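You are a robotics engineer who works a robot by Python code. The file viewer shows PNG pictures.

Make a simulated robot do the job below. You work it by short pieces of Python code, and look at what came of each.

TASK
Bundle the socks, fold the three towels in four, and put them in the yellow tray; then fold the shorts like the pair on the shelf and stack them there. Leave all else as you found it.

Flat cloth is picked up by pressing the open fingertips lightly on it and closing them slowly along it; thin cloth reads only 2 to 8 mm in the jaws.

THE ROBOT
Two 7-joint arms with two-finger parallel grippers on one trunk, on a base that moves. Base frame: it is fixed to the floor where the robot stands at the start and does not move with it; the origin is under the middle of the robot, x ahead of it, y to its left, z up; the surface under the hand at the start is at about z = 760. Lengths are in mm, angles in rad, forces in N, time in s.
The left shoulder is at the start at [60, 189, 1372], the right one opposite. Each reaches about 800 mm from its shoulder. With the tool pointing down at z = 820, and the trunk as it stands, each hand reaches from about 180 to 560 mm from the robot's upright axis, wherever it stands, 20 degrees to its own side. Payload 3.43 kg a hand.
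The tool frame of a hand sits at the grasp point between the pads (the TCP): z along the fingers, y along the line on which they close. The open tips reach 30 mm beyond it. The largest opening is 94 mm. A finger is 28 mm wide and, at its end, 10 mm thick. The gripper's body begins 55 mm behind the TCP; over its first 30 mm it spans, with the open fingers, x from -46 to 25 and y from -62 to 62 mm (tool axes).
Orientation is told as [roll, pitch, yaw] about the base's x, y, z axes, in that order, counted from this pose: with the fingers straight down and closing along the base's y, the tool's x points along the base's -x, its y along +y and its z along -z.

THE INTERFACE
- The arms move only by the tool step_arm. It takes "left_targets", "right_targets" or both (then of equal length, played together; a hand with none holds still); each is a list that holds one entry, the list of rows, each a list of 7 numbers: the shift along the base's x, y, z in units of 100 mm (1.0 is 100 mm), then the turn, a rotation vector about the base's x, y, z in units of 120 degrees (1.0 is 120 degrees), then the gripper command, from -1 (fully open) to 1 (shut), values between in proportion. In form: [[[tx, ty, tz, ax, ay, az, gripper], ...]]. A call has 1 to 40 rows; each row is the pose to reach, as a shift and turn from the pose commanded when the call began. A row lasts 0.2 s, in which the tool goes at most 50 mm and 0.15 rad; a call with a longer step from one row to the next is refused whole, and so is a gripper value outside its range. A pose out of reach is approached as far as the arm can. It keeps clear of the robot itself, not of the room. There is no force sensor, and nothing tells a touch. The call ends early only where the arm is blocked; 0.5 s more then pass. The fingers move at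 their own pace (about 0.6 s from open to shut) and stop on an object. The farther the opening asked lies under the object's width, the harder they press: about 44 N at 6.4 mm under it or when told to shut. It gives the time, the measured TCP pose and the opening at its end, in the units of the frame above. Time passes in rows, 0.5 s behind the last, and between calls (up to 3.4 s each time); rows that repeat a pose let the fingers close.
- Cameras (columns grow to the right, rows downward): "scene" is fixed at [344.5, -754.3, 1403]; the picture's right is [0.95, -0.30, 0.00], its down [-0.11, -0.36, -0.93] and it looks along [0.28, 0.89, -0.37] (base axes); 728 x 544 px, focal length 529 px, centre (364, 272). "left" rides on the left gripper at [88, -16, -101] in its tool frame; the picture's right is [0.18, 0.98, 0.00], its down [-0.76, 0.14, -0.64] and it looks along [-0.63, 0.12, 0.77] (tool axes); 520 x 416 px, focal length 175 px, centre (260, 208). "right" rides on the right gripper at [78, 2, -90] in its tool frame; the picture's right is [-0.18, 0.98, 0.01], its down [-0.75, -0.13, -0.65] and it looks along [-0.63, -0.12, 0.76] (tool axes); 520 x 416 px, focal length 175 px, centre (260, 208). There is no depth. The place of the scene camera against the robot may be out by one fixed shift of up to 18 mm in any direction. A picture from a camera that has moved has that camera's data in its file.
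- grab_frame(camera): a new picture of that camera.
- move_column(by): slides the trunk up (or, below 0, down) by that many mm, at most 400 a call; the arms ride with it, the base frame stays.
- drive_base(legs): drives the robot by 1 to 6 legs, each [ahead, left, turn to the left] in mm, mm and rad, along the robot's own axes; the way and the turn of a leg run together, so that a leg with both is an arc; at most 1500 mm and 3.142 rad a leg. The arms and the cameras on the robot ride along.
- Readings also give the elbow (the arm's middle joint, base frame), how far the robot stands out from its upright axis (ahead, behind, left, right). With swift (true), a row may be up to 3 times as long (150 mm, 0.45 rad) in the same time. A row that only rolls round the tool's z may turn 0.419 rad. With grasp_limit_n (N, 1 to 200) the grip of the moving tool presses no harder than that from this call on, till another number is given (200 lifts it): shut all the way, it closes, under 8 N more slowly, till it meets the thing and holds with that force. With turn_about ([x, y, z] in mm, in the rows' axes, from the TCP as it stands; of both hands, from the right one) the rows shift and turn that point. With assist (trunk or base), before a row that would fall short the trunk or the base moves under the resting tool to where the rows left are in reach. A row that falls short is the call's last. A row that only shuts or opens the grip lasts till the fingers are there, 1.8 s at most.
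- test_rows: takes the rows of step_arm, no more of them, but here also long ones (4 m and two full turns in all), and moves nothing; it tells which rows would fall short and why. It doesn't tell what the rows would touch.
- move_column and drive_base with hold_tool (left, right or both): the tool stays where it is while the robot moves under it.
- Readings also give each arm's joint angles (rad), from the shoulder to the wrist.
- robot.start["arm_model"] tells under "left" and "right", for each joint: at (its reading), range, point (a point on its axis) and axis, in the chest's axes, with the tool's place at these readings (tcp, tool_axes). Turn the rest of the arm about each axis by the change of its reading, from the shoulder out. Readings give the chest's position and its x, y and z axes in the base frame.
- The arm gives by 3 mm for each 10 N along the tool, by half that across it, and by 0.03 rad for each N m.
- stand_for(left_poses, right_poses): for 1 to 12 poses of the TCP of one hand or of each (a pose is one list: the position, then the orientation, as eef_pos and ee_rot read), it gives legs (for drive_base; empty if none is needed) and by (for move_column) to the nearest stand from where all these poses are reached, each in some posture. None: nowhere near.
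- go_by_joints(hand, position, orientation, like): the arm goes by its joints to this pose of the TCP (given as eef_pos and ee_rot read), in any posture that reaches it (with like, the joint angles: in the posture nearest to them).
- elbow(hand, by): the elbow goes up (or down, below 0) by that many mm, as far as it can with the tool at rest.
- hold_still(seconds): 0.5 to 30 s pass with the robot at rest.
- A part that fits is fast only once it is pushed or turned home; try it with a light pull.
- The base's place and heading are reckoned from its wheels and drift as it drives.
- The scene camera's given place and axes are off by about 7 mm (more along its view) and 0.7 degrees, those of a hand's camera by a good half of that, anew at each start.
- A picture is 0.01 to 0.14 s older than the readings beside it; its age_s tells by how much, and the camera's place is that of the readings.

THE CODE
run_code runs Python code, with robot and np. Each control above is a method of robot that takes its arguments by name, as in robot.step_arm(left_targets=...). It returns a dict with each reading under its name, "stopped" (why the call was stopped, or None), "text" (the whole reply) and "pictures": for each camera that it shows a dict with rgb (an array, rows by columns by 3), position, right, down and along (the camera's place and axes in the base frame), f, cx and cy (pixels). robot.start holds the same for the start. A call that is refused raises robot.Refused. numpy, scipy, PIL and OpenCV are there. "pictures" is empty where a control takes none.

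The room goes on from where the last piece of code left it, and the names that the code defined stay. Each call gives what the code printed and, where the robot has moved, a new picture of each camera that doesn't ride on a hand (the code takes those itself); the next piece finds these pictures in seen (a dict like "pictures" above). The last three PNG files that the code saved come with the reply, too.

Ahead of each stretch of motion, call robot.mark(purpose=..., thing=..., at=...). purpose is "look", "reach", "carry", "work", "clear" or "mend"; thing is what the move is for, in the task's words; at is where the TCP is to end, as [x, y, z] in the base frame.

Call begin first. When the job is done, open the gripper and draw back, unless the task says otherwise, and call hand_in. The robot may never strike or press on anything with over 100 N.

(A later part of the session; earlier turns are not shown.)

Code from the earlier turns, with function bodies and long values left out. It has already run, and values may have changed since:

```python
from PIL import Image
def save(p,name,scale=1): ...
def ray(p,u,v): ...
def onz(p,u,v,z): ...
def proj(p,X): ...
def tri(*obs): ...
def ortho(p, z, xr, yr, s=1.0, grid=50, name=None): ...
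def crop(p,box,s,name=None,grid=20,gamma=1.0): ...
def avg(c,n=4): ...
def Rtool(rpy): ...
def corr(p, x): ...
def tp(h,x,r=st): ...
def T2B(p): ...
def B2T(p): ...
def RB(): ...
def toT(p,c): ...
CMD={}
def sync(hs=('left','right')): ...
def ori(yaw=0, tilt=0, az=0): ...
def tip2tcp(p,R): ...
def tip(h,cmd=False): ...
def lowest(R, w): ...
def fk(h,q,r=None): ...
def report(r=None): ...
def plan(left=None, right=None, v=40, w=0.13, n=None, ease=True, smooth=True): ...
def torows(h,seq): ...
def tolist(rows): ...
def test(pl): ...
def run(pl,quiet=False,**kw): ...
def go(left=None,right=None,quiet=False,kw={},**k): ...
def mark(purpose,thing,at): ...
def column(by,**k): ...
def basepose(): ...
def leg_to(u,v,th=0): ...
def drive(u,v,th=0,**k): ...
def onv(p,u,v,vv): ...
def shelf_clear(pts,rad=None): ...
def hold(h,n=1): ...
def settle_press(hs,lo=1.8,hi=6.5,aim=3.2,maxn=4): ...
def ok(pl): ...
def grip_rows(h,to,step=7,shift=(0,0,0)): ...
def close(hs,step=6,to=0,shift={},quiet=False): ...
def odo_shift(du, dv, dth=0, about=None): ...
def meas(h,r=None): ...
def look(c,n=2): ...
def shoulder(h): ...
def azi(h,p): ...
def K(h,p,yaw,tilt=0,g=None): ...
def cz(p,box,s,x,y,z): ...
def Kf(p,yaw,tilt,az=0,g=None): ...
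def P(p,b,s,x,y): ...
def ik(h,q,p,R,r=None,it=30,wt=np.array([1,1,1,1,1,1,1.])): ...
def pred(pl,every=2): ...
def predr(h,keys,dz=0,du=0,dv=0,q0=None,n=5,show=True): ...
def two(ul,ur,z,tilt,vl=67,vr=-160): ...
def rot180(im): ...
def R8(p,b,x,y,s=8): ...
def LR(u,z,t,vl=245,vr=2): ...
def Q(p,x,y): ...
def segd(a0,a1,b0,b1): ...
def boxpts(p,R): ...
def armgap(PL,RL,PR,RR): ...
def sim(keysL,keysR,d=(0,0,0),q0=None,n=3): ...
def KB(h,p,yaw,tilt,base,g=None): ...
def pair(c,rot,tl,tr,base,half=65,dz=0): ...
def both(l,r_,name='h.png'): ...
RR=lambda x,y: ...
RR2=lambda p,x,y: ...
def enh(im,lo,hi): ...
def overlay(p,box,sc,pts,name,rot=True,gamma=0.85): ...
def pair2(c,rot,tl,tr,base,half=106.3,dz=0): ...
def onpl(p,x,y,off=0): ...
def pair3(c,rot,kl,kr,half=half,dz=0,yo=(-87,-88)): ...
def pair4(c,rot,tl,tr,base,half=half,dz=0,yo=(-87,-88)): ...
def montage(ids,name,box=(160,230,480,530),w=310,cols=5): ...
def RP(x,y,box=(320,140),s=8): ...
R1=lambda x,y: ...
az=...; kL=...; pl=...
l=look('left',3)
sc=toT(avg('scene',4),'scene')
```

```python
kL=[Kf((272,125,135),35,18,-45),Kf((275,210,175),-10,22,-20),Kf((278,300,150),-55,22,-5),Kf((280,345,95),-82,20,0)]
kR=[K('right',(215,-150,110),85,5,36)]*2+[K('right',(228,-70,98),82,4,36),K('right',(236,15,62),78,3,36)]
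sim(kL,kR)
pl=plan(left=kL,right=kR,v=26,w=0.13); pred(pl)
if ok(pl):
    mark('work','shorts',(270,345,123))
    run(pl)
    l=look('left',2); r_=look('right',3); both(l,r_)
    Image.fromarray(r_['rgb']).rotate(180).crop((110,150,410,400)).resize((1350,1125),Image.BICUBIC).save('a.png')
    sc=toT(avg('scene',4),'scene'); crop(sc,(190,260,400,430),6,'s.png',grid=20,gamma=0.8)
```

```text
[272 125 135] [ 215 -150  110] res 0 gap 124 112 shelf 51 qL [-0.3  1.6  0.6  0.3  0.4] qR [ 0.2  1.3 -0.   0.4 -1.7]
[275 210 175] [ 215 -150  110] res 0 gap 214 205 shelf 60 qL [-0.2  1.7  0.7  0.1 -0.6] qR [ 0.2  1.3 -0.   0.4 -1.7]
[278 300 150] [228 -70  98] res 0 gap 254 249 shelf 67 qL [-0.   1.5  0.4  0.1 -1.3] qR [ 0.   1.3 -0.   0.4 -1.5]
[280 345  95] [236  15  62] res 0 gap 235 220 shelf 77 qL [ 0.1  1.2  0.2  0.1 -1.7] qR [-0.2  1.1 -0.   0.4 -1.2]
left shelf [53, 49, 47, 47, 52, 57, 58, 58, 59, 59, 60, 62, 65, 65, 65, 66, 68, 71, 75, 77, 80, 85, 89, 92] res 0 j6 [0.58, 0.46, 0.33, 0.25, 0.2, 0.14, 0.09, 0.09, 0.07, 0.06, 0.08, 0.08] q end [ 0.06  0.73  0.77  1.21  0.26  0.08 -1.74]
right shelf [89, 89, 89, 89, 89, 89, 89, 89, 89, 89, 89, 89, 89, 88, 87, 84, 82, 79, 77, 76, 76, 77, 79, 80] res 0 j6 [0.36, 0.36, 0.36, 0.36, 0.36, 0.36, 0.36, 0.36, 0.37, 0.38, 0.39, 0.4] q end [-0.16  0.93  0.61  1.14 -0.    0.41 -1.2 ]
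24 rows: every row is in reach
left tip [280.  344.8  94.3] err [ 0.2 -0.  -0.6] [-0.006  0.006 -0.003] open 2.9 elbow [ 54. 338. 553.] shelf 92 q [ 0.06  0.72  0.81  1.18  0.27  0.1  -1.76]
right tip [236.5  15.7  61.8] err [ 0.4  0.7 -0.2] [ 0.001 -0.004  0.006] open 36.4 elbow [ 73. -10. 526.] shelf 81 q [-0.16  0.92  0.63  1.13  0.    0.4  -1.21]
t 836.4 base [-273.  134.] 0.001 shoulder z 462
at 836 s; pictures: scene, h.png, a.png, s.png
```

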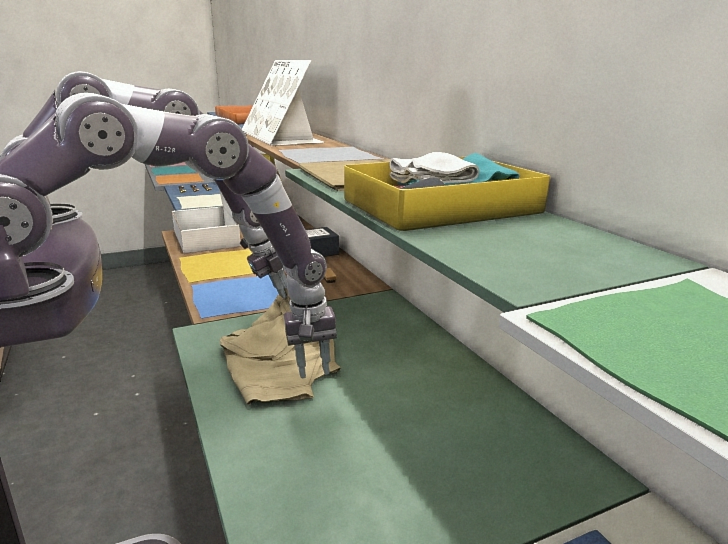

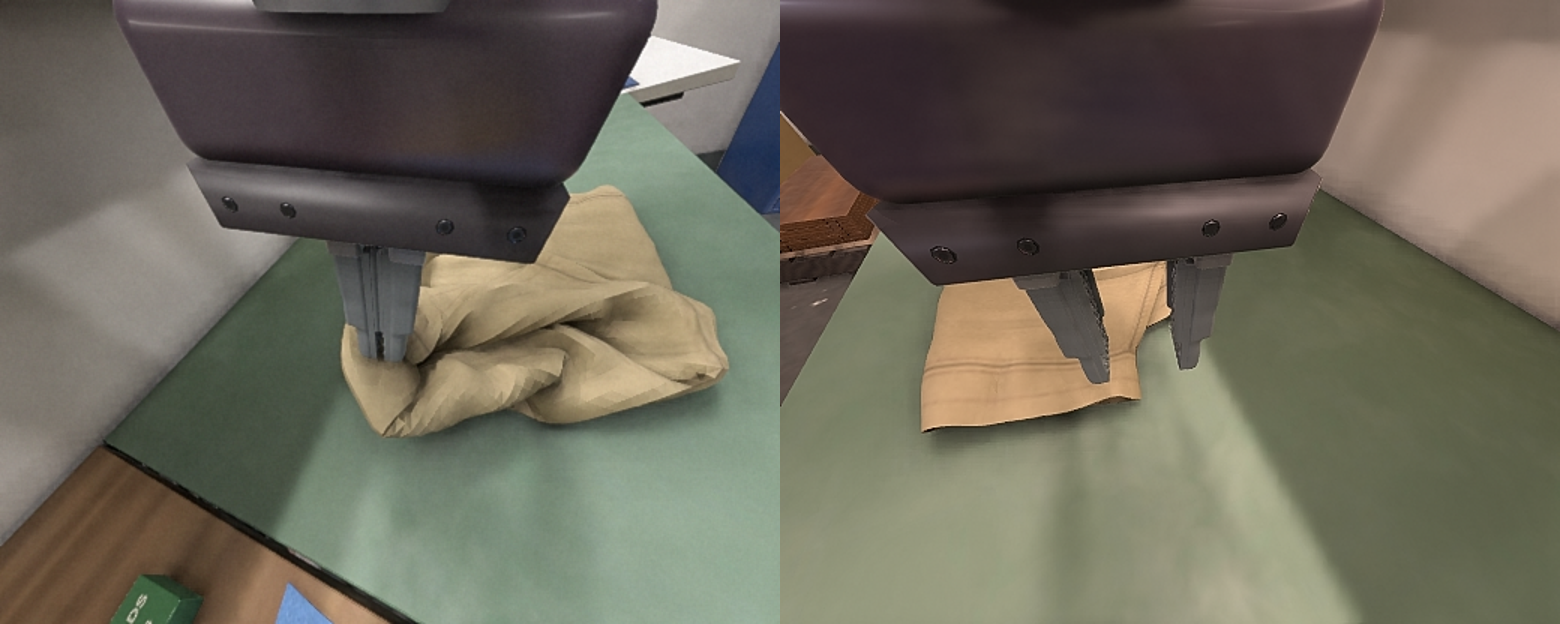

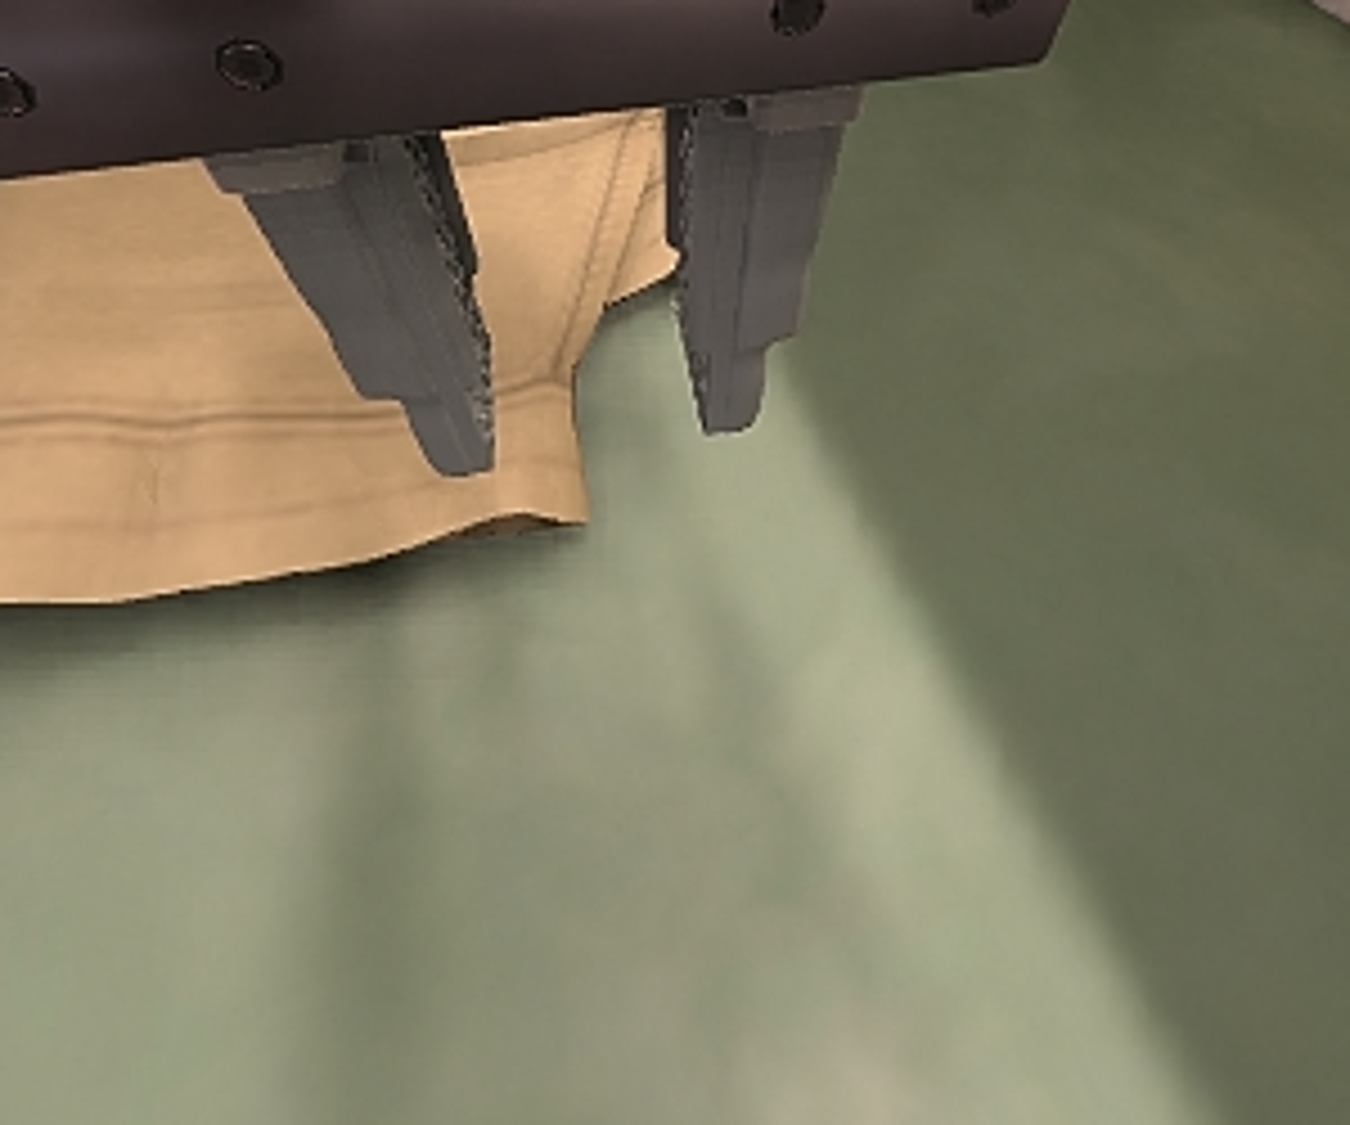

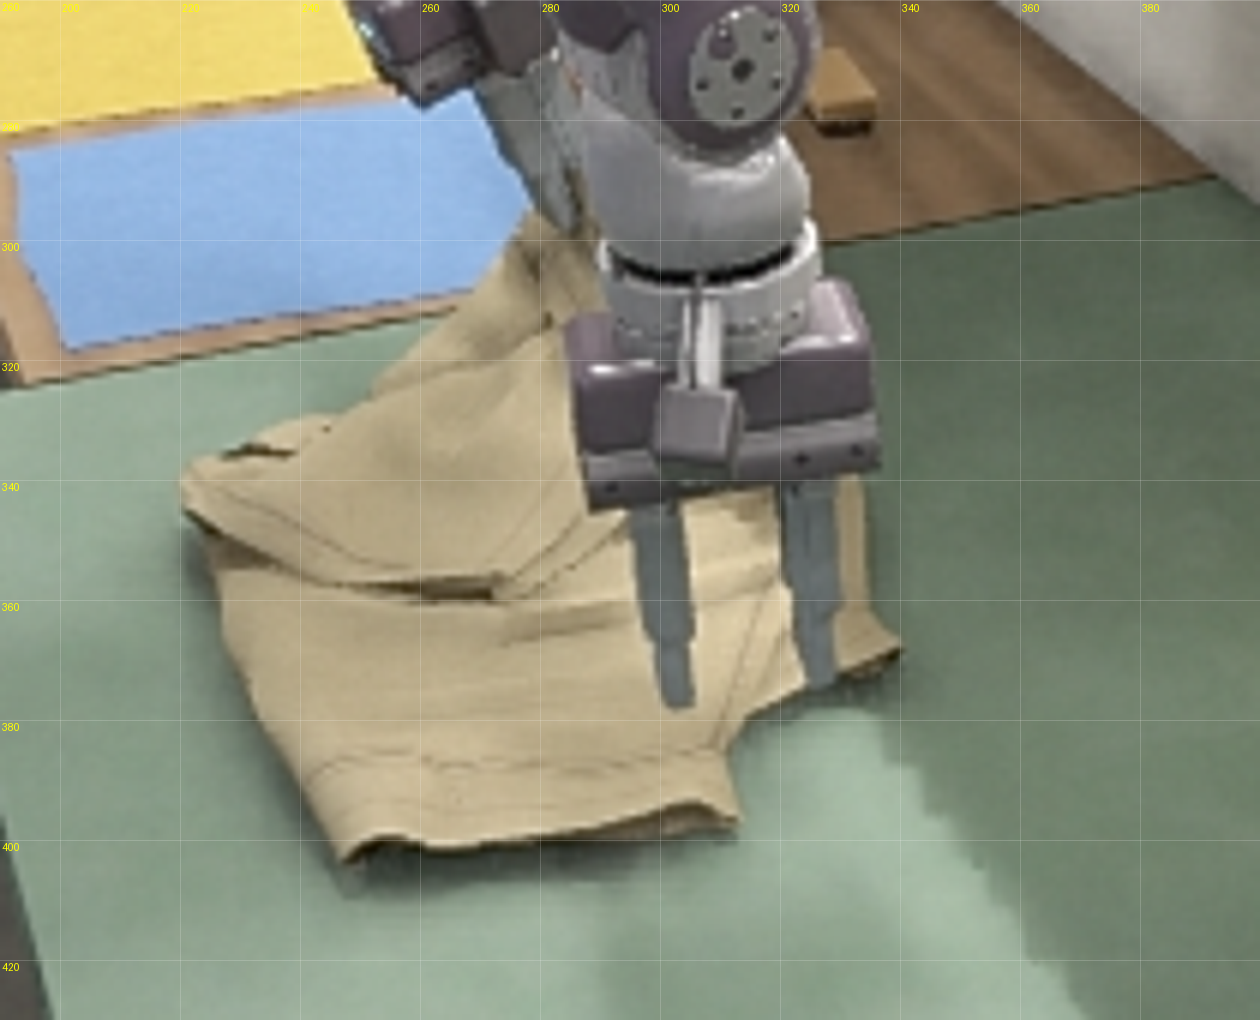

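```python
print(onz(r_,*R1(587,523),3).round(1),onz(r_,*R1(573,375),5).round(1),onz(r_,*R1(603,308),5).round(1),onz(r_,*R1(680,265),8).round(1))
mark('reach','shorts',(225,33,32))
pl=plan(right=[Kf((226,31,22),78,3,170,34),Kf((225,33,2),78,3,170,34)],v=[20,10],w=0.1); pred(pl)
if ok(pl):
    run(pl); settle_press(['right'])
    r_=look('right',3)
    Image.fromarray(r_['rgb']).rotate(180).crop((110,150,410,400)).resize((1350,1125),Image.BICUBIC).save('a.png')
```

```text
[233.5  13.9   3. ] [242.4  54.7   5. ] [257.5  74.2   5. ] [284.3  79.9   8. ]
right shelf [82, 84, 85, 90, 93, 94] res 0 j6 [0.43, 0.53, 0.53] q end [-0.19  1.19  0.54  0.93  0.04  0.53 -1.2 ]
6 rows: every row is in reach
left tip [279.4 344.5  94.6] err [-0.4 -0.3 -0.3] [-0.006  0.006 -0.003] open 2.9 elbow [ 53. 338. 554.] shelf 92 q [ 0.06  0.72  0.81  1.18  0.27  0.1  -1.76]
right tip [225.9  34.6   3.5] err [0.9 1.5 1.5] [ 0.002 -0.002  0.007] open 36.4 elbow [ 83.   2. 465.] shelf 93 q [-0.19  1.18  0.54  0.94  0.04  0.52 -1.21]
t 837.9 base [-273.  134.] -0.001 shoulder z 462
pressed: {'right': (np.float64(3.1), np.float64(4.1))}
at 838 s; pictures: scene, a.png
```

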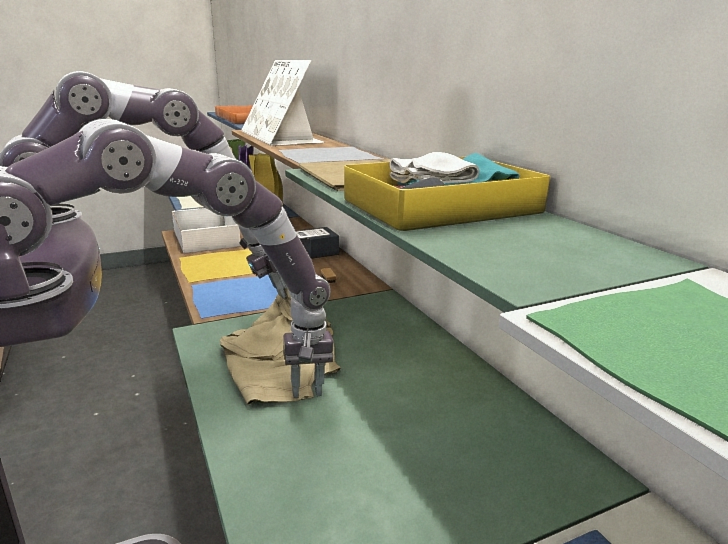

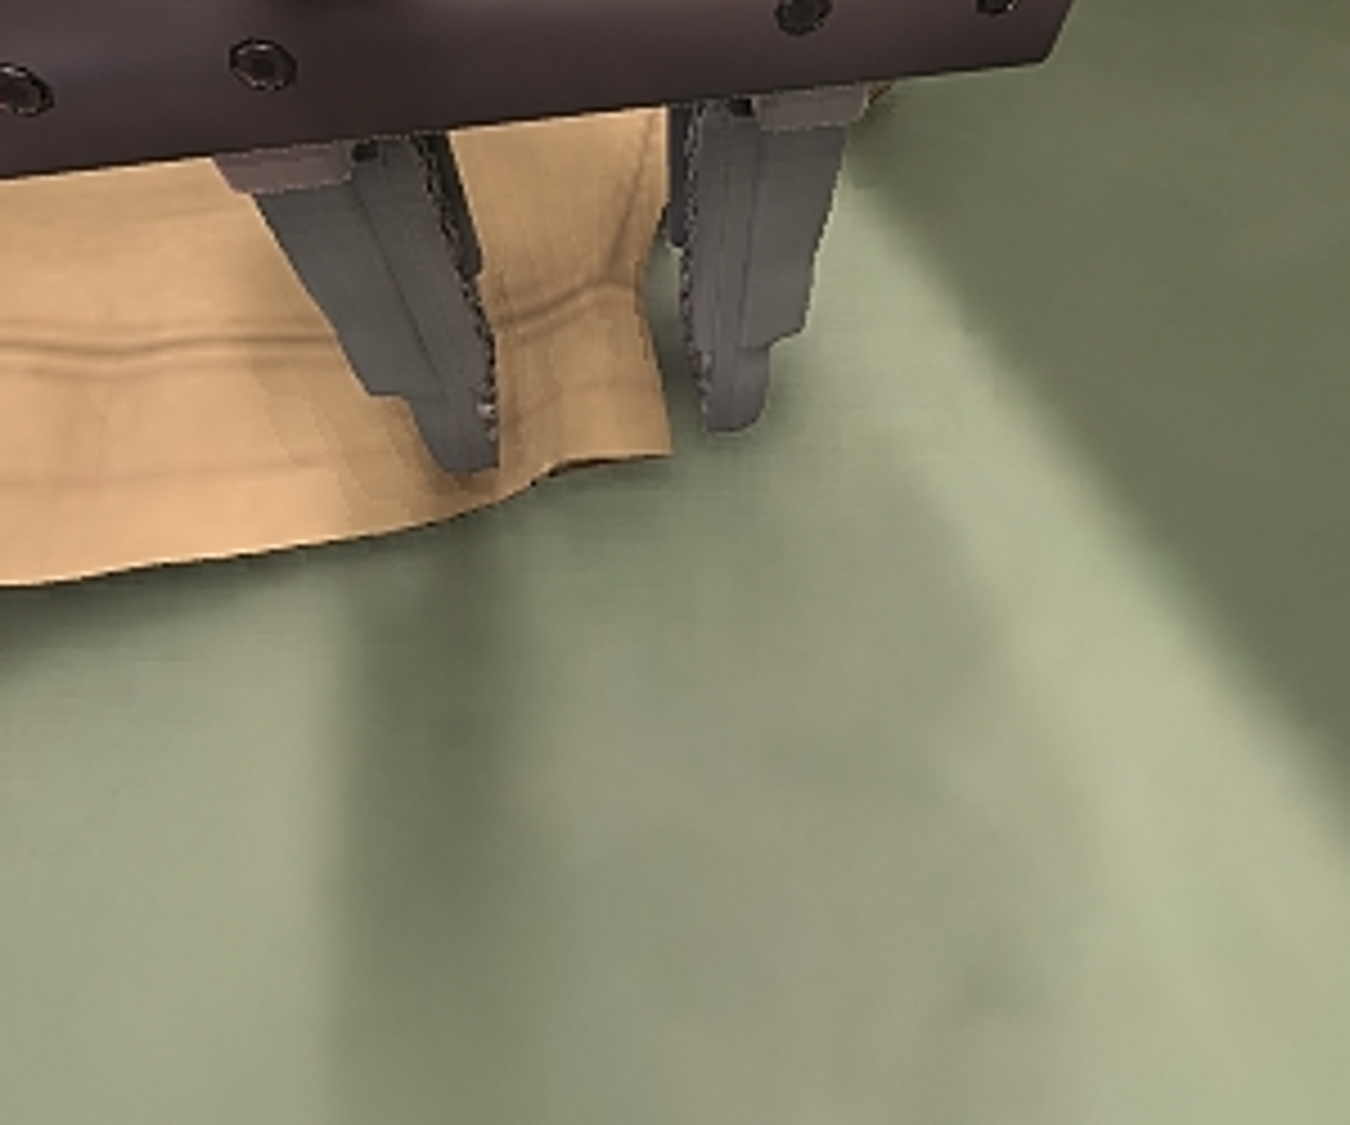

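```python
close(['right'],step=6,shift={'right':(-6,1,0)})
mark('work','shorts',(305,98,45))
pl=plan(right=[Kf((245,55,32),82,0,0),Kf((285,88,32),88,2,10)],v=14,w=0.1); pred(pl)
if ok(pl):
    run(pl)
    r_=look('right',3)
    Image.fromarray(r_['rgb']).rotate(180).crop((110,150,410,400)).resize((1350,1125),Image.BICUBIC).save('a.png')
    sc=toT(avg('scene',4),'scene'); crop(sc,(190,260,400,430),6,'s.png',grid=20,gamma=0.8)
```

```text
left tip [279.5 345.   94.4] err [-0.3  0.2 -0.5] [-0.006  0.006 -0.003] open 2.9 elbow [ 53. 338. 553.] shelf 93 q [ 0.06  0.72  0.81  1.18  0.27  0.1  -1.76]
right tip [222.3  35.6   4.1] err [3.2 1.6 5.1] [-0.002 -0.003  0.011] open 8.3 elbow [ 82.   4. 466.] shelf 96 q [-0.2   1.17  0.55  0.96  0.03  0.51 -1.2 ]
t 840.0 base [-273.  134.] -0.001 shoulder z 462
right shelf [96, 90, 84, 78, 74, 69, 64, 61, 59] res 0 j6 [0.51, 0.53, 0.56, 0.62, 0.66] q end [-0.28  1.3   0.38  0.76 -0.01  0.66 -1.25]
9 rows: every row is in reach
left tip [279.9 344.9  94.4] err [ 0.1  0.1 -0.5] [-0.006  0.006 -0.003] open 2.9 elbow [ 54. 338. 553.] shelf 93 q [ 0.06  0.72  0.82  1.18  0.27  0.1  -1.76]
right tip [285.6  89.8  31.7] err [ 0.6  1.8 -0.3] [ 0.002 -0.001  0.003] open 8.1 elbow [ 85.  31. 455.] shelf 59 q [-0.28  1.29  0.39  0.78 -0.    0.65 -1.25]
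t 842.4 base [-273.  134.] -0.001 shoulder z 462
at 842 s; pictures: scene, a.png, s.png
```

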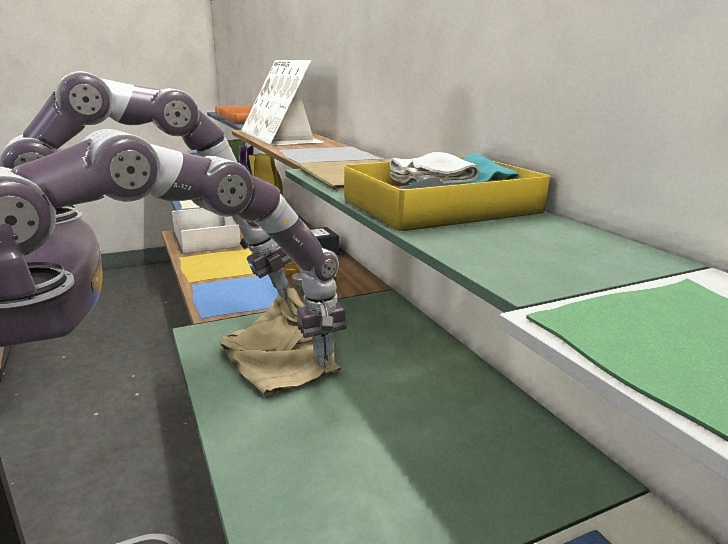

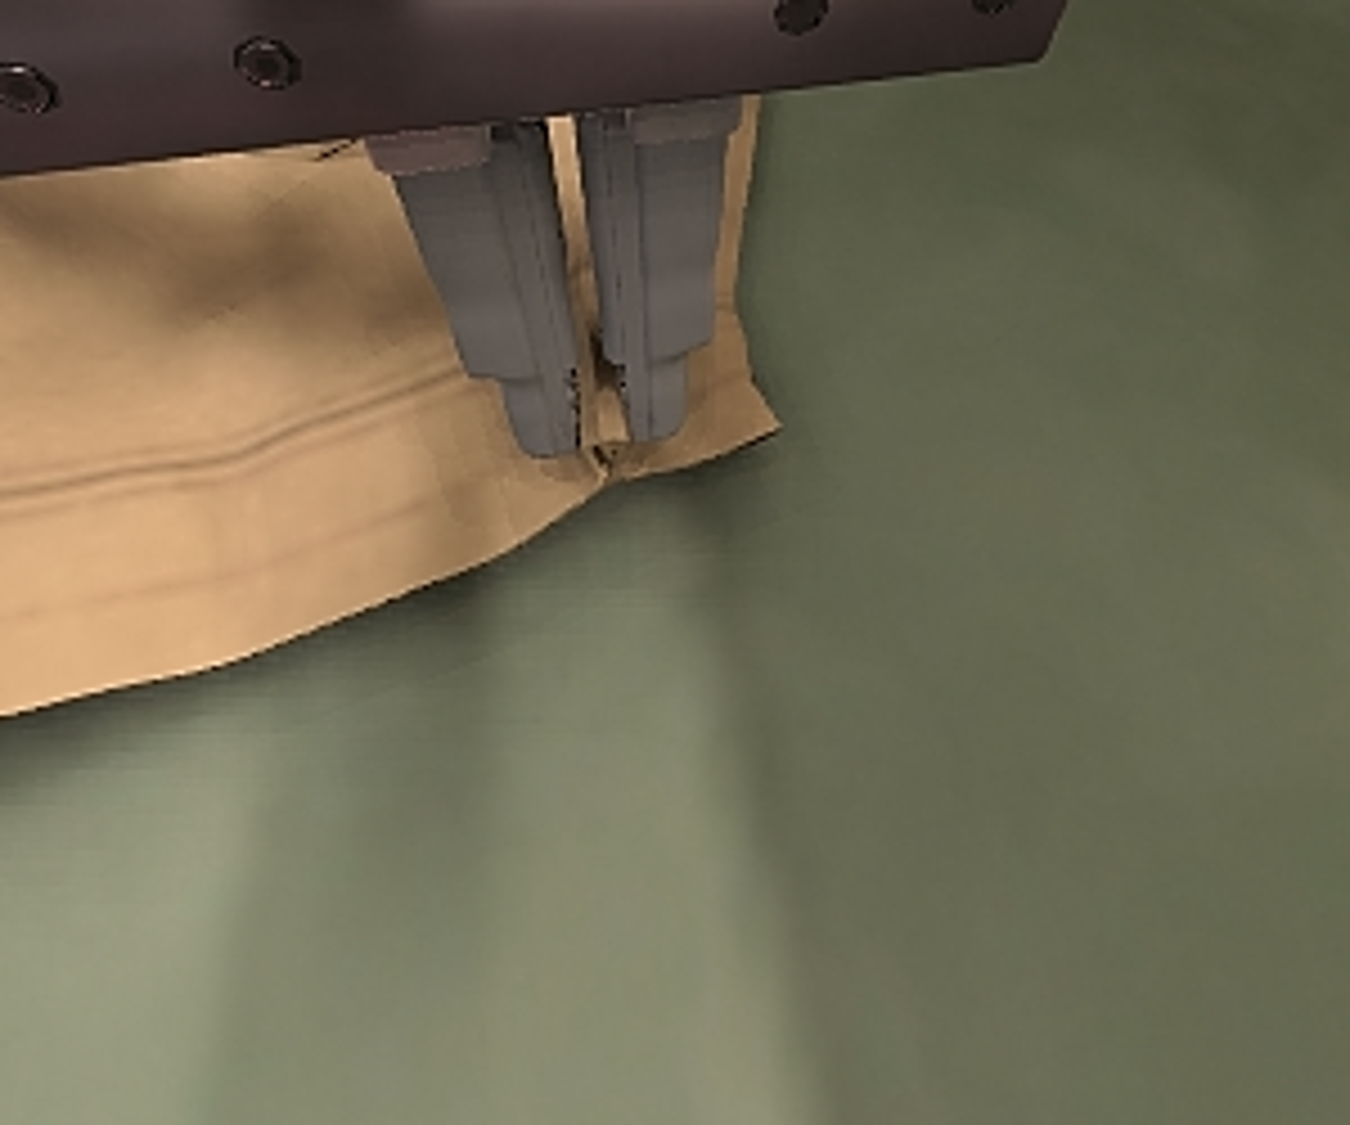

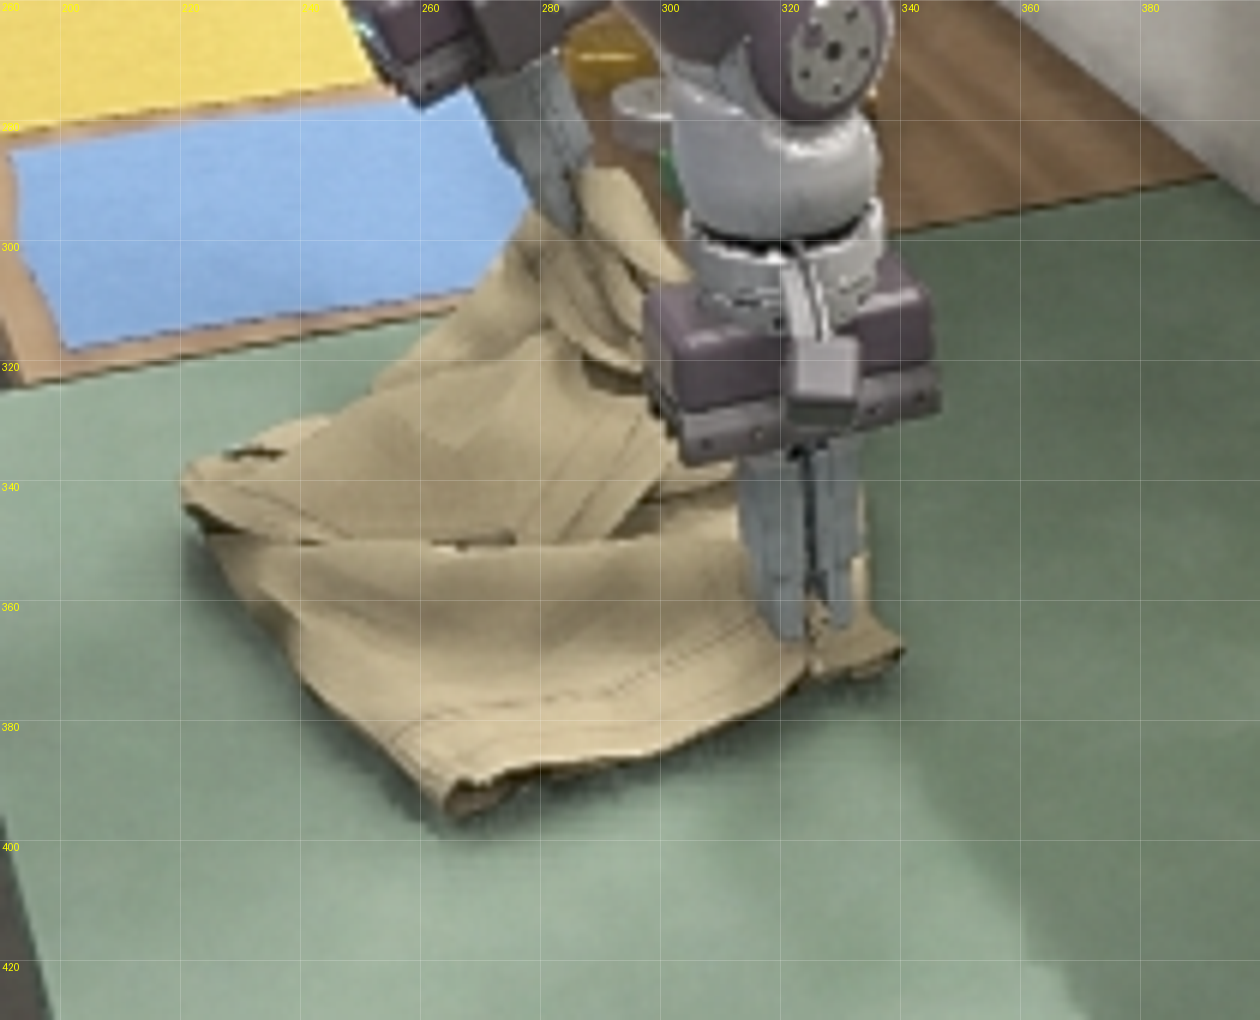

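```python
print('O corner',tri((r_,*R1(782,428)),(sc,340.8,368.3)))
print([onz(r_,*R1(*p),6).round(1) for p in [(748,378),(738,312),(760,100),(650,475)]])
kl=(tip('left',True),CMD['left'][1],None)
for d in [(0,0,0),(40,0,0),(70,0,0),(40,0,-40)]:
    print(d)
    for (yw,tl,az) in [(90,8,180),(65,12,125),(50,15,100)]:
        print((yw,tl,az),end=' '); sim([kl],[Kf((308,102,7),yw,tl,az)],d=d,n=4)
```

```text
O corner (array([323. ,  83.7,   9.3]), [1.7, 1.7])
[array([321.6,  98.8,   6. ]), array([324.2, 117.7,   6. ]), array([352.6, 197.6,   6. ]), array([295. ,  79.6,   6. ])]
(0, 0, 0)
(90, 8, 180) [280. 345.  95.] [308 102   7] res 56 gap 166 152 shelf 51 qL [ 0.1  1.2  0.2  0.1 -1.7] qR [-0.3  0.4  0.   1.  -1.3]
(65, 12, 125) [280. 345.  95.] [308 102   7] res 49 gap 175 155 shelf 53 qL [ 0.1  1.2  0.2  0.1 -1.7] qR [-0.2  0.3  0.2  1.  -1. ]
(50, 15, 100) [280. 345.  95.] [308 102   7] res 0 gap 179 155 shelf 55 qL [ 0.1  1.2  0.2  0.1 -1.7] qR [-0.2  0.5  0.3  0.9 -0.9]
(40, 0, 0)
(90, 8, 180) [280. 345.  95.] [308 102   7] res 2 gap 165 153 shelf 28 qL [ 0.1  1.1  0.4  0.  -1.9] qR [-0.3  0.6  0.1  1.  -1.3]
(65, 12, 125) [280. 345.  95.] [308 102   7] res 0 gap 175 155 shelf 27 qL [ 0.1  1.1  0.4  0.  -1.9] qR [-0.2  0.6  0.3  0.9 -1.1]
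(50, 15, 100) [280. 345.  95.] [308 102   7] res 0 gap 179 155 shelf 28 qL [ 0.1  1.1  0.4  0.  -1.9] qR [-0.2  0.7  0.4  0.7 -1. ]
(70, 0, 0)
(90, 8, 180) [280. 345.  95.] [308 102   7] res 0 gap 165 153 shelf 6 qL [ 0.1  1.1  0.5  0.  -2. ] qR [-0.3  0.7  0.1  0.8 -1.3]
(65, 12, 125) [280. 345.  95.] [308 102   7] res 0 gap 175 155 shelf 6 qL [ 0.1  1.1  0.5  0.  -2. ] qR [-0.2  0.8  0.3  0.7 -1.1]
(50, 15, 100) [280. 345.  95.] [308 102   7] res 0 gap 179 155 shelf 6 qL [ 0.1  1.1  0.5  0.  -2. ] qR [-0.2  0.9  0.5  0.6 -1.1]
(40, 0, -40)
(90, 8, 180) [280. 345.  95.] [308 102   7] res 0 gap 165 153 shelf 37 qL [ 0.1  1.3  0.3  0.1 -1.8] qR [-0.3  0.7  0.1  1.  -1.3]
(65, 12, 125) [280. 345.  95.] [308 102   7] res 0 gap 175 155 shelf 35 qL [ 0.1  1.3  0.3  0.1 -1.8] qR [-0.2  0.7  0.3  0.8 -1.1]
(50, 15, 100) [280. 345.  95.] [308 102   7] res 0 gap 179 155 shelf 41 qL [ 0.1  1.3  0.3  0.1 -1.8] qR [-0.2  0.8  0.4  0.7 -1. ]
at 842 s; pictures: none, as the robot has not moved
```

```python
pl=plan(right=[Kf((299,106,22),92,2,30),Kf((300,107,10),92,2,30)],v=[12,10],w=0.1); pred(pl)
if ok(pl):
    run(pl)
    pr=tip('right',True)
    pl=plan(right=[(pr+[14,0,1],None,38),Kf((312,104,30),80,6,70,44),Kf((311,99,40),58,13,95,48)],v=[8,12,12],w=0.12); pred(pl)
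    if ok(pl): run(pl)
    r_=look('right',3)
    Image.fromarray(r_['rgb']).rotate(180).crop((110,150,410,400)).resize((1350,1125),Image.BICUBIC).save('a.png')
    sc=toT(avg('scene',4),'scene'); crop(sc,(280,320,370,400),12,'s.png',grid=10,gamma=0.8)
```

```text
right shelf [57, 56, 58, 64, 67] res 0 j6 [0.68, 0.75, 0.77] q end [-0.3   1.5   0.25  0.59  0.01  0.77 -1.31]
5 rows: every row is in reach
left tip [279.8 344.8  94.4] err [-0.   0.  -0.5] [-0.006  0.006 -0.003] open 2.9 elbow [ 53. 338. 553.] shelf 92 q [ 0.06  0.72  0.81  1.18  0.27  0.1  -1.76]
right tip [301.  108.5  10.5] err [1.  1.4 0.5] [0.003 0.001 0.006] open 8.1 elbow [ 85.  38. 412.] shelf 66 q [-0.3   1.5   0.25  0.6   0.01  0.76 -1.32]
t 843.9 base [-273.  134.] -0.001 shoulder z 462
right shelf [65, 64, 61, 51, 45, 41, 38, 37, 37] res 0 j6 [0.79, 0.84, 0.77, 0.82, 0.84] q end [-0.19  1.46  0.24  0.61  0.31  0.84 -1.03]
9 rows: every row is in reach
left tip [279.9 344.7  94.3] err [ 0.  -0.1 -0.6] [-0.006  0.006 -0.003] open 2.9 elbow [ 54. 338. 553.] shelf 92 q [ 0.06  0.71  0.82  1.18  0.27  0.1  -1.76]
right tip [311.9 100.8  40. ] err [0.8 2.  0.1] [-0.005 -0.004  0.002] open 48.1 elbow [ 96.   6. 429.] shelf 36 q [-0.2   1.44  0.24  0.63  0.3   0.82 -1.02]
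t 845.9 base [-273.  134.] 0.001 shoulder z 462
at 846 s; pictures: scene, a.png, s.png
```

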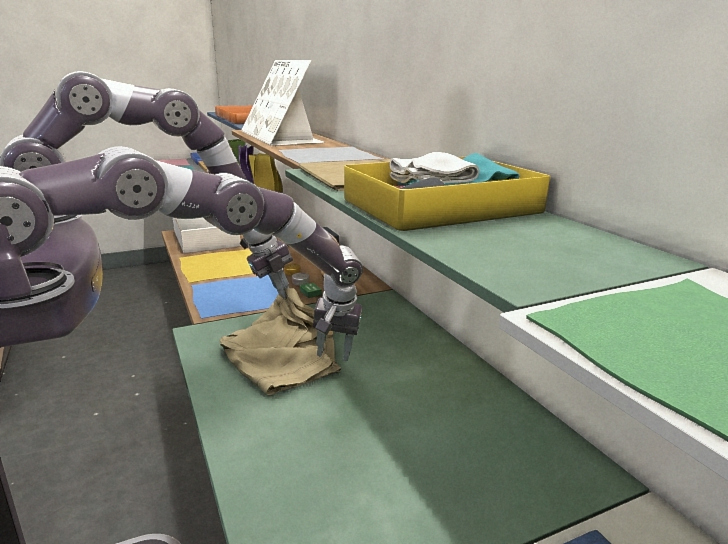

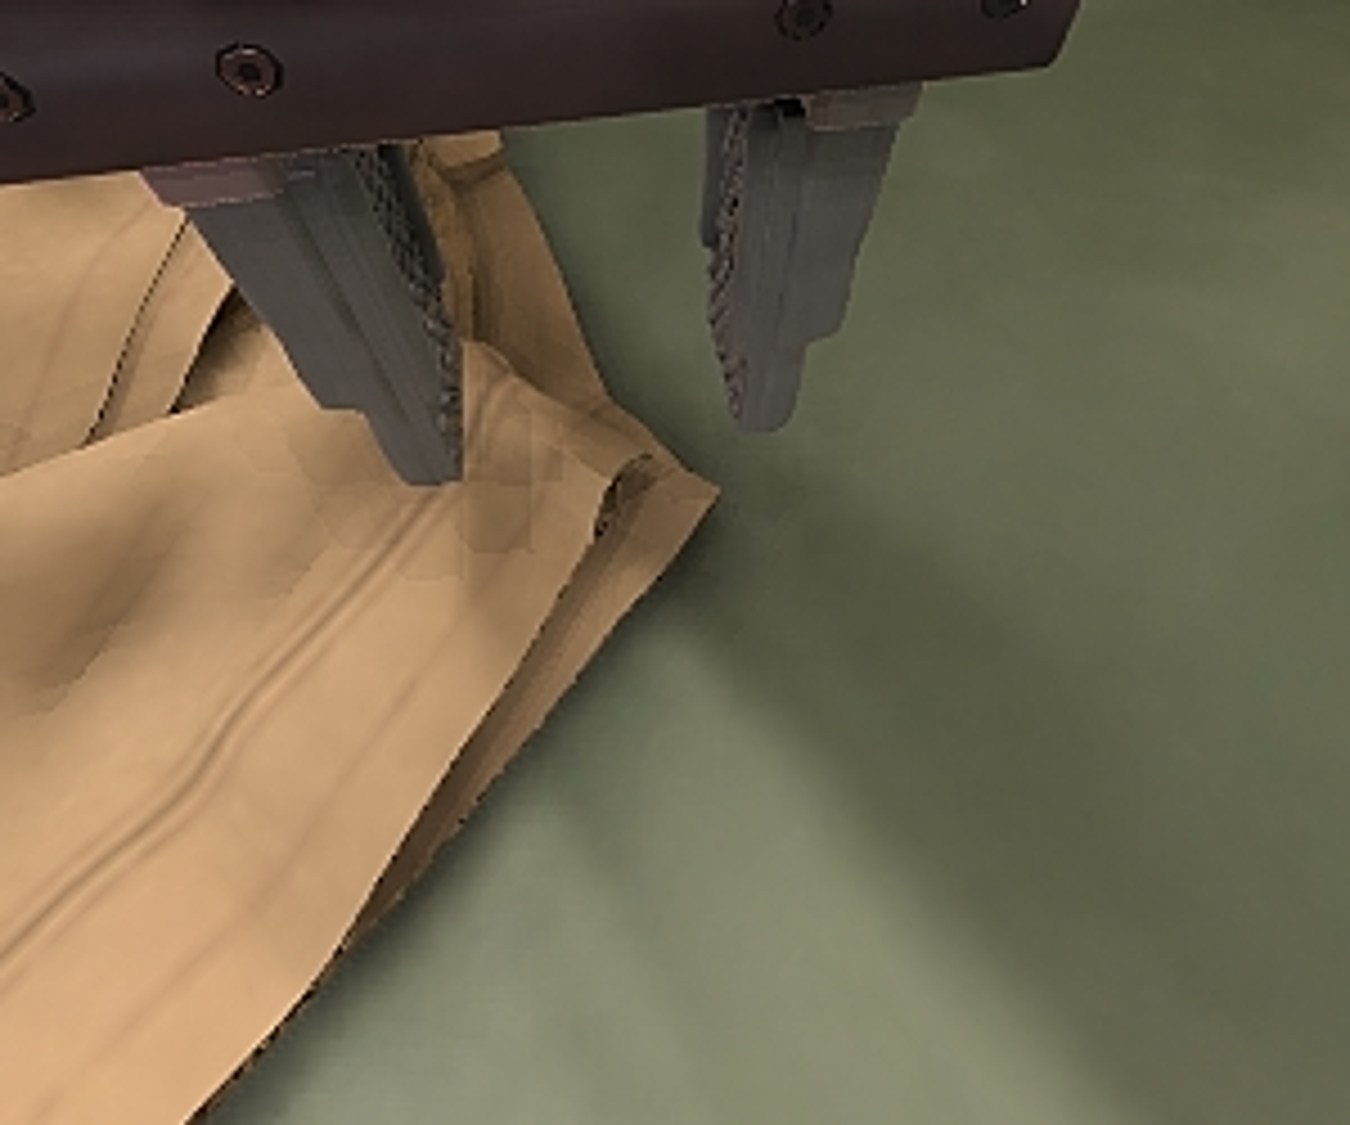

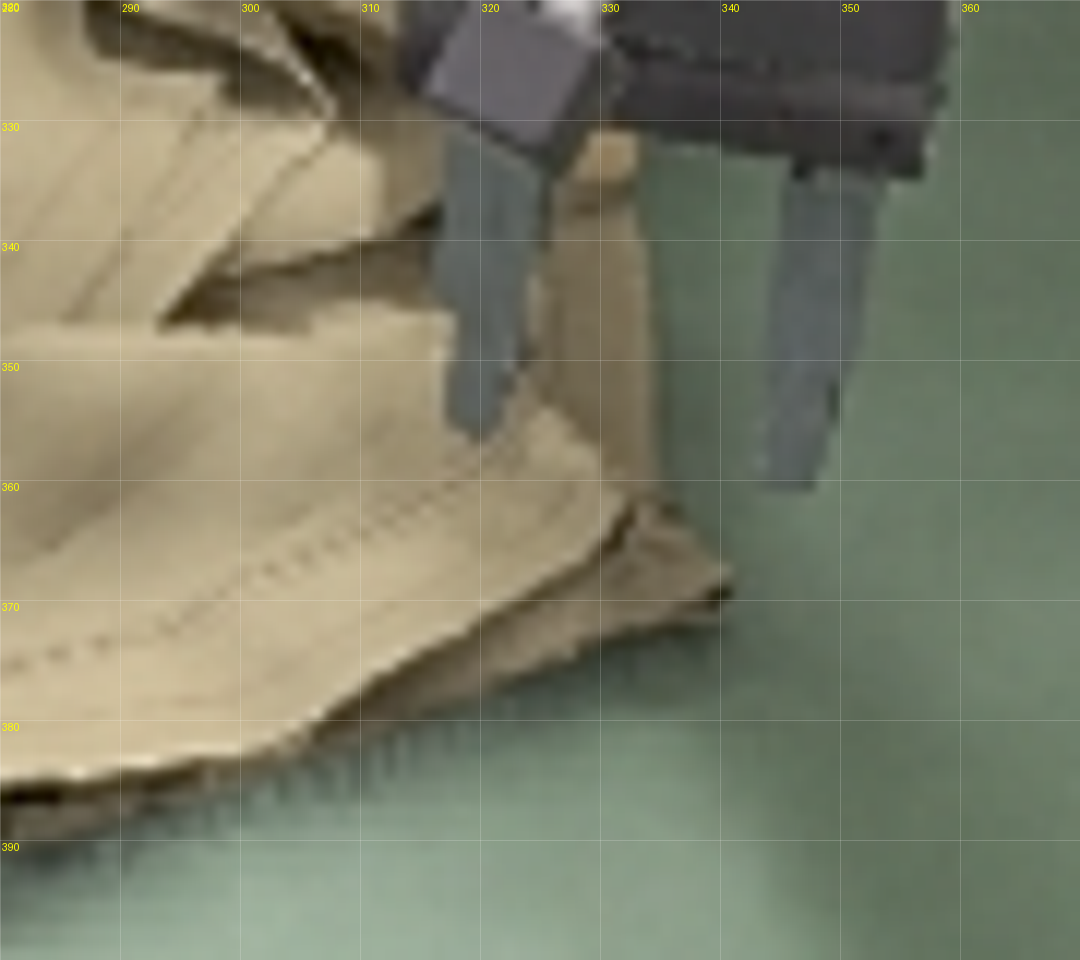

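```python
print('O',tri((r_,*R1(720,490)),(sc,340.8,368)),'I',tri((r_,*R1(645,458)),(sc,333,362)))
mark('reach','shorts',(307,97,36))
for yw,tl,az in [(58,15,104),(54,15,98),(50,15,92),(46,15,86)]:
    pl=plan(right=[Kf((309,101,22),yw,tl,az,48),Kf((308,101,5),yw,tl,az,48)],v=[12,9],w=0.1); pred(pl)
    if ok(pl): break
else: raise SystemExit
print(yw,tl,az)
run(pl)
r_=look('right',3)
Image.fromarray(r_['rgb']).rotate(180).crop((160,170,360,320)).resize((1400,1050),Image.BICUBIC).save('a.png')
sc=toT(avg('scene',4),'scene'); crop(sc,(280,320,370,400),12,'s.png',grid=10,gamma=0.8)
```

```text
O (array([322.5,  83.3,  10.5]), [1.4, 1.4]) I (array([310.2,  92.7,  23.9]), [3.9, 3.9])
right shelf [40, 48, 57, 64, 67] res 0 j6 [0.85, 0.95, 0.96] q end [-0.18  1.73  0.06  0.44  0.32  0.96 -1.02]
5 rows: every row is in reach
58 15 104
left tip [278.9 345.   94.7] err [-0.9  0.2 -0.2] [-0.006  0.006 -0.003] open 2.9 elbow [ 56. 338. 556.] shelf 93 q [ 0.06  0.74  0.73  1.25  0.32  0.08 -1.81]
right tip [309.7 102.2   9. ] err [1.5 1.4 4. ] [-0.006 -0.008  0.006] open 47.6 elbow [ 92.   2. 380.] shelf 61 q [-0.18  1.66  0.09  0.5   0.32  0.93 -1.03]
t 847.4 base [-273.  134.] -0.001 shoulder z 456
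at 847 s; pictures: scene, a.png, s.png
```

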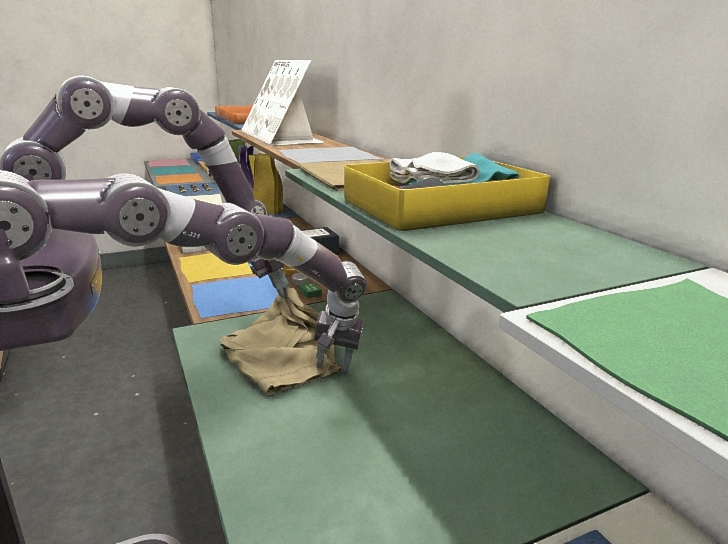

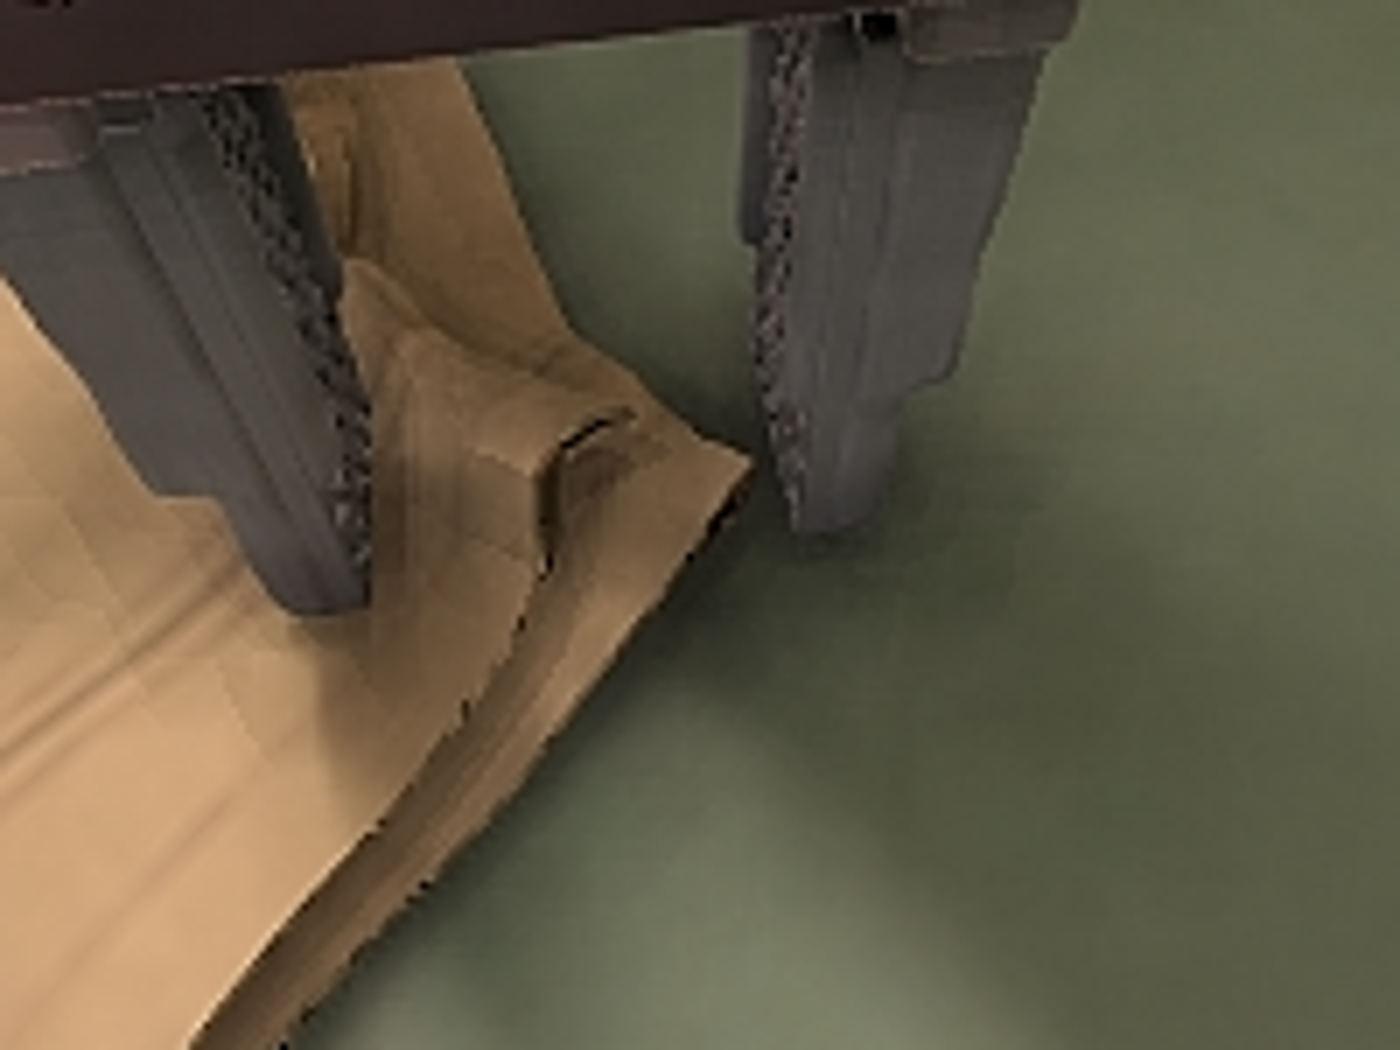

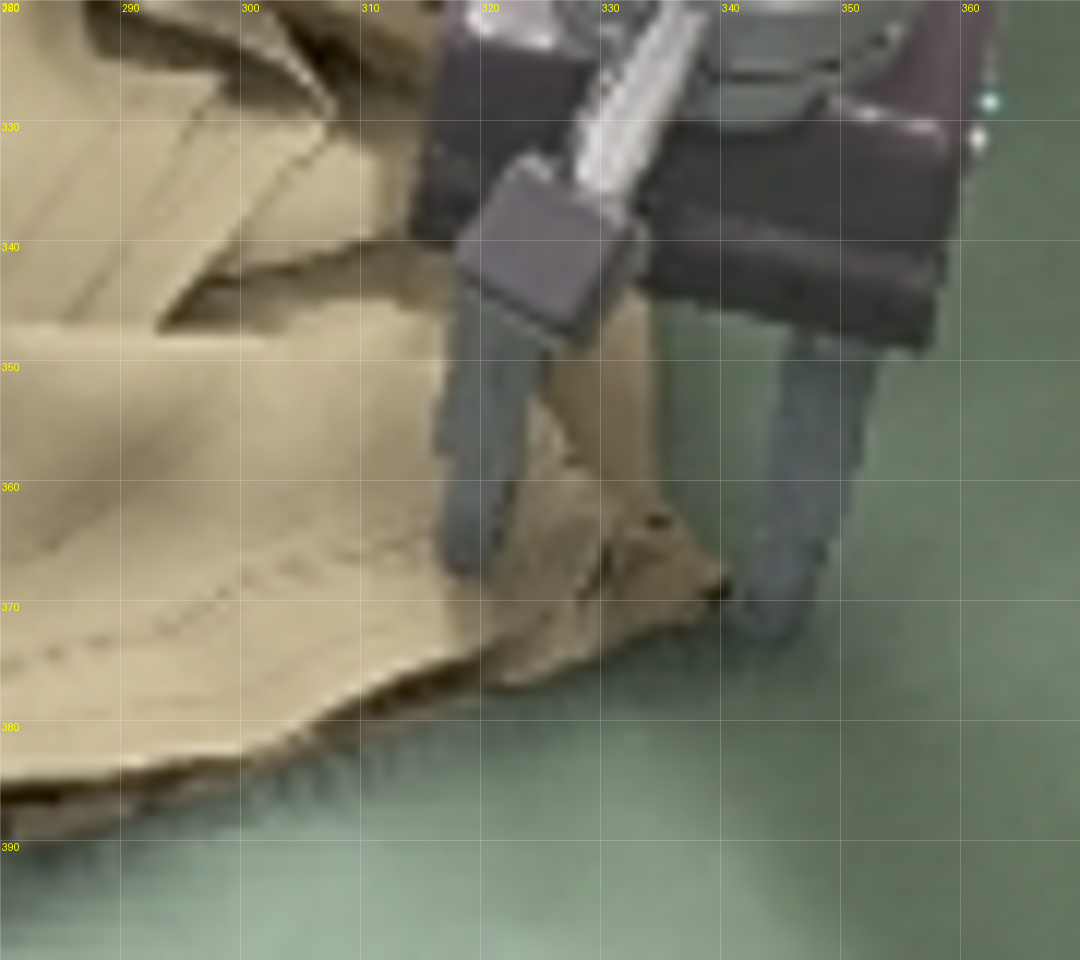

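```python
close(['right'],step=6,shift={'right':(-13,8,2)})
mark('work','shorts',(270,-60,280))
pl=plan(right=[Kf((288,92,50),64,14,60)],v=12,w=0.1); pred(pl)
if ok(pl): run(pl)
r_=look('right',3)
Image.fromarray(r_['rgb']).rotate(180).crop((130,150,390,345)).resize((1400,1050),Image.BICUBIC).save('a.png')
sc=toT(avg('scene',4),'scene'); crop(sc,(200,260,380,410),7,'s.png',grid=0,gamma=0.8)
```

```text
left tip [279.6 344.6  94.4] err [-0.3 -0.2 -0.5] [-0.006  0.006 -0.003] open 2.9 elbow [ 57. 338. 555.] shelf 92 q [ 0.06  0.74  0.74  1.25  0.32  0.08 -1.81]
right tip [298.5 110.   10. ] err [3.3 1.1 3. ] [-0.003 -0.008  0.003] open 7.3 elbow [ 94.   7. 400.] shelf 61 q [-0.2   1.55  0.19  0.59  0.35  0.85 -1.05]
t 849.2 base [-273.  134.] -0.001 shoulder z 456
right shelf [62, 59, 57, 58, 60, 61] res 0 j6 [0.81, 0.64, 0.49] q end [-0.2   1.12  0.5   0.93  0.42  0.46 -1.27]
6 rows: every row is in reach
left tip [279.9 344.8  94.2] err [ 0.1  0.  -0.7] [-0.006  0.006 -0.003] open 2.9 elbow [ 58. 338. 556.] shelf 92 q [ 0.06  0.74  0.74  1.24  0.33  0.08 -1.82]
right tip [289.   92.9  49.2] err [ 1.1  0.9 -0.8] [-0.003 -0.     0.008] open 6.0 elbow [ 89.   9. 489.] shelf 61 q [-0.21  1.16  0.4   1.02  0.44  0.44 -1.3 ]
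t 850.9 base [-273.  134.] -0.001 shoulder z 459
at 851 s; pictures: scene, a.png, s.png
```

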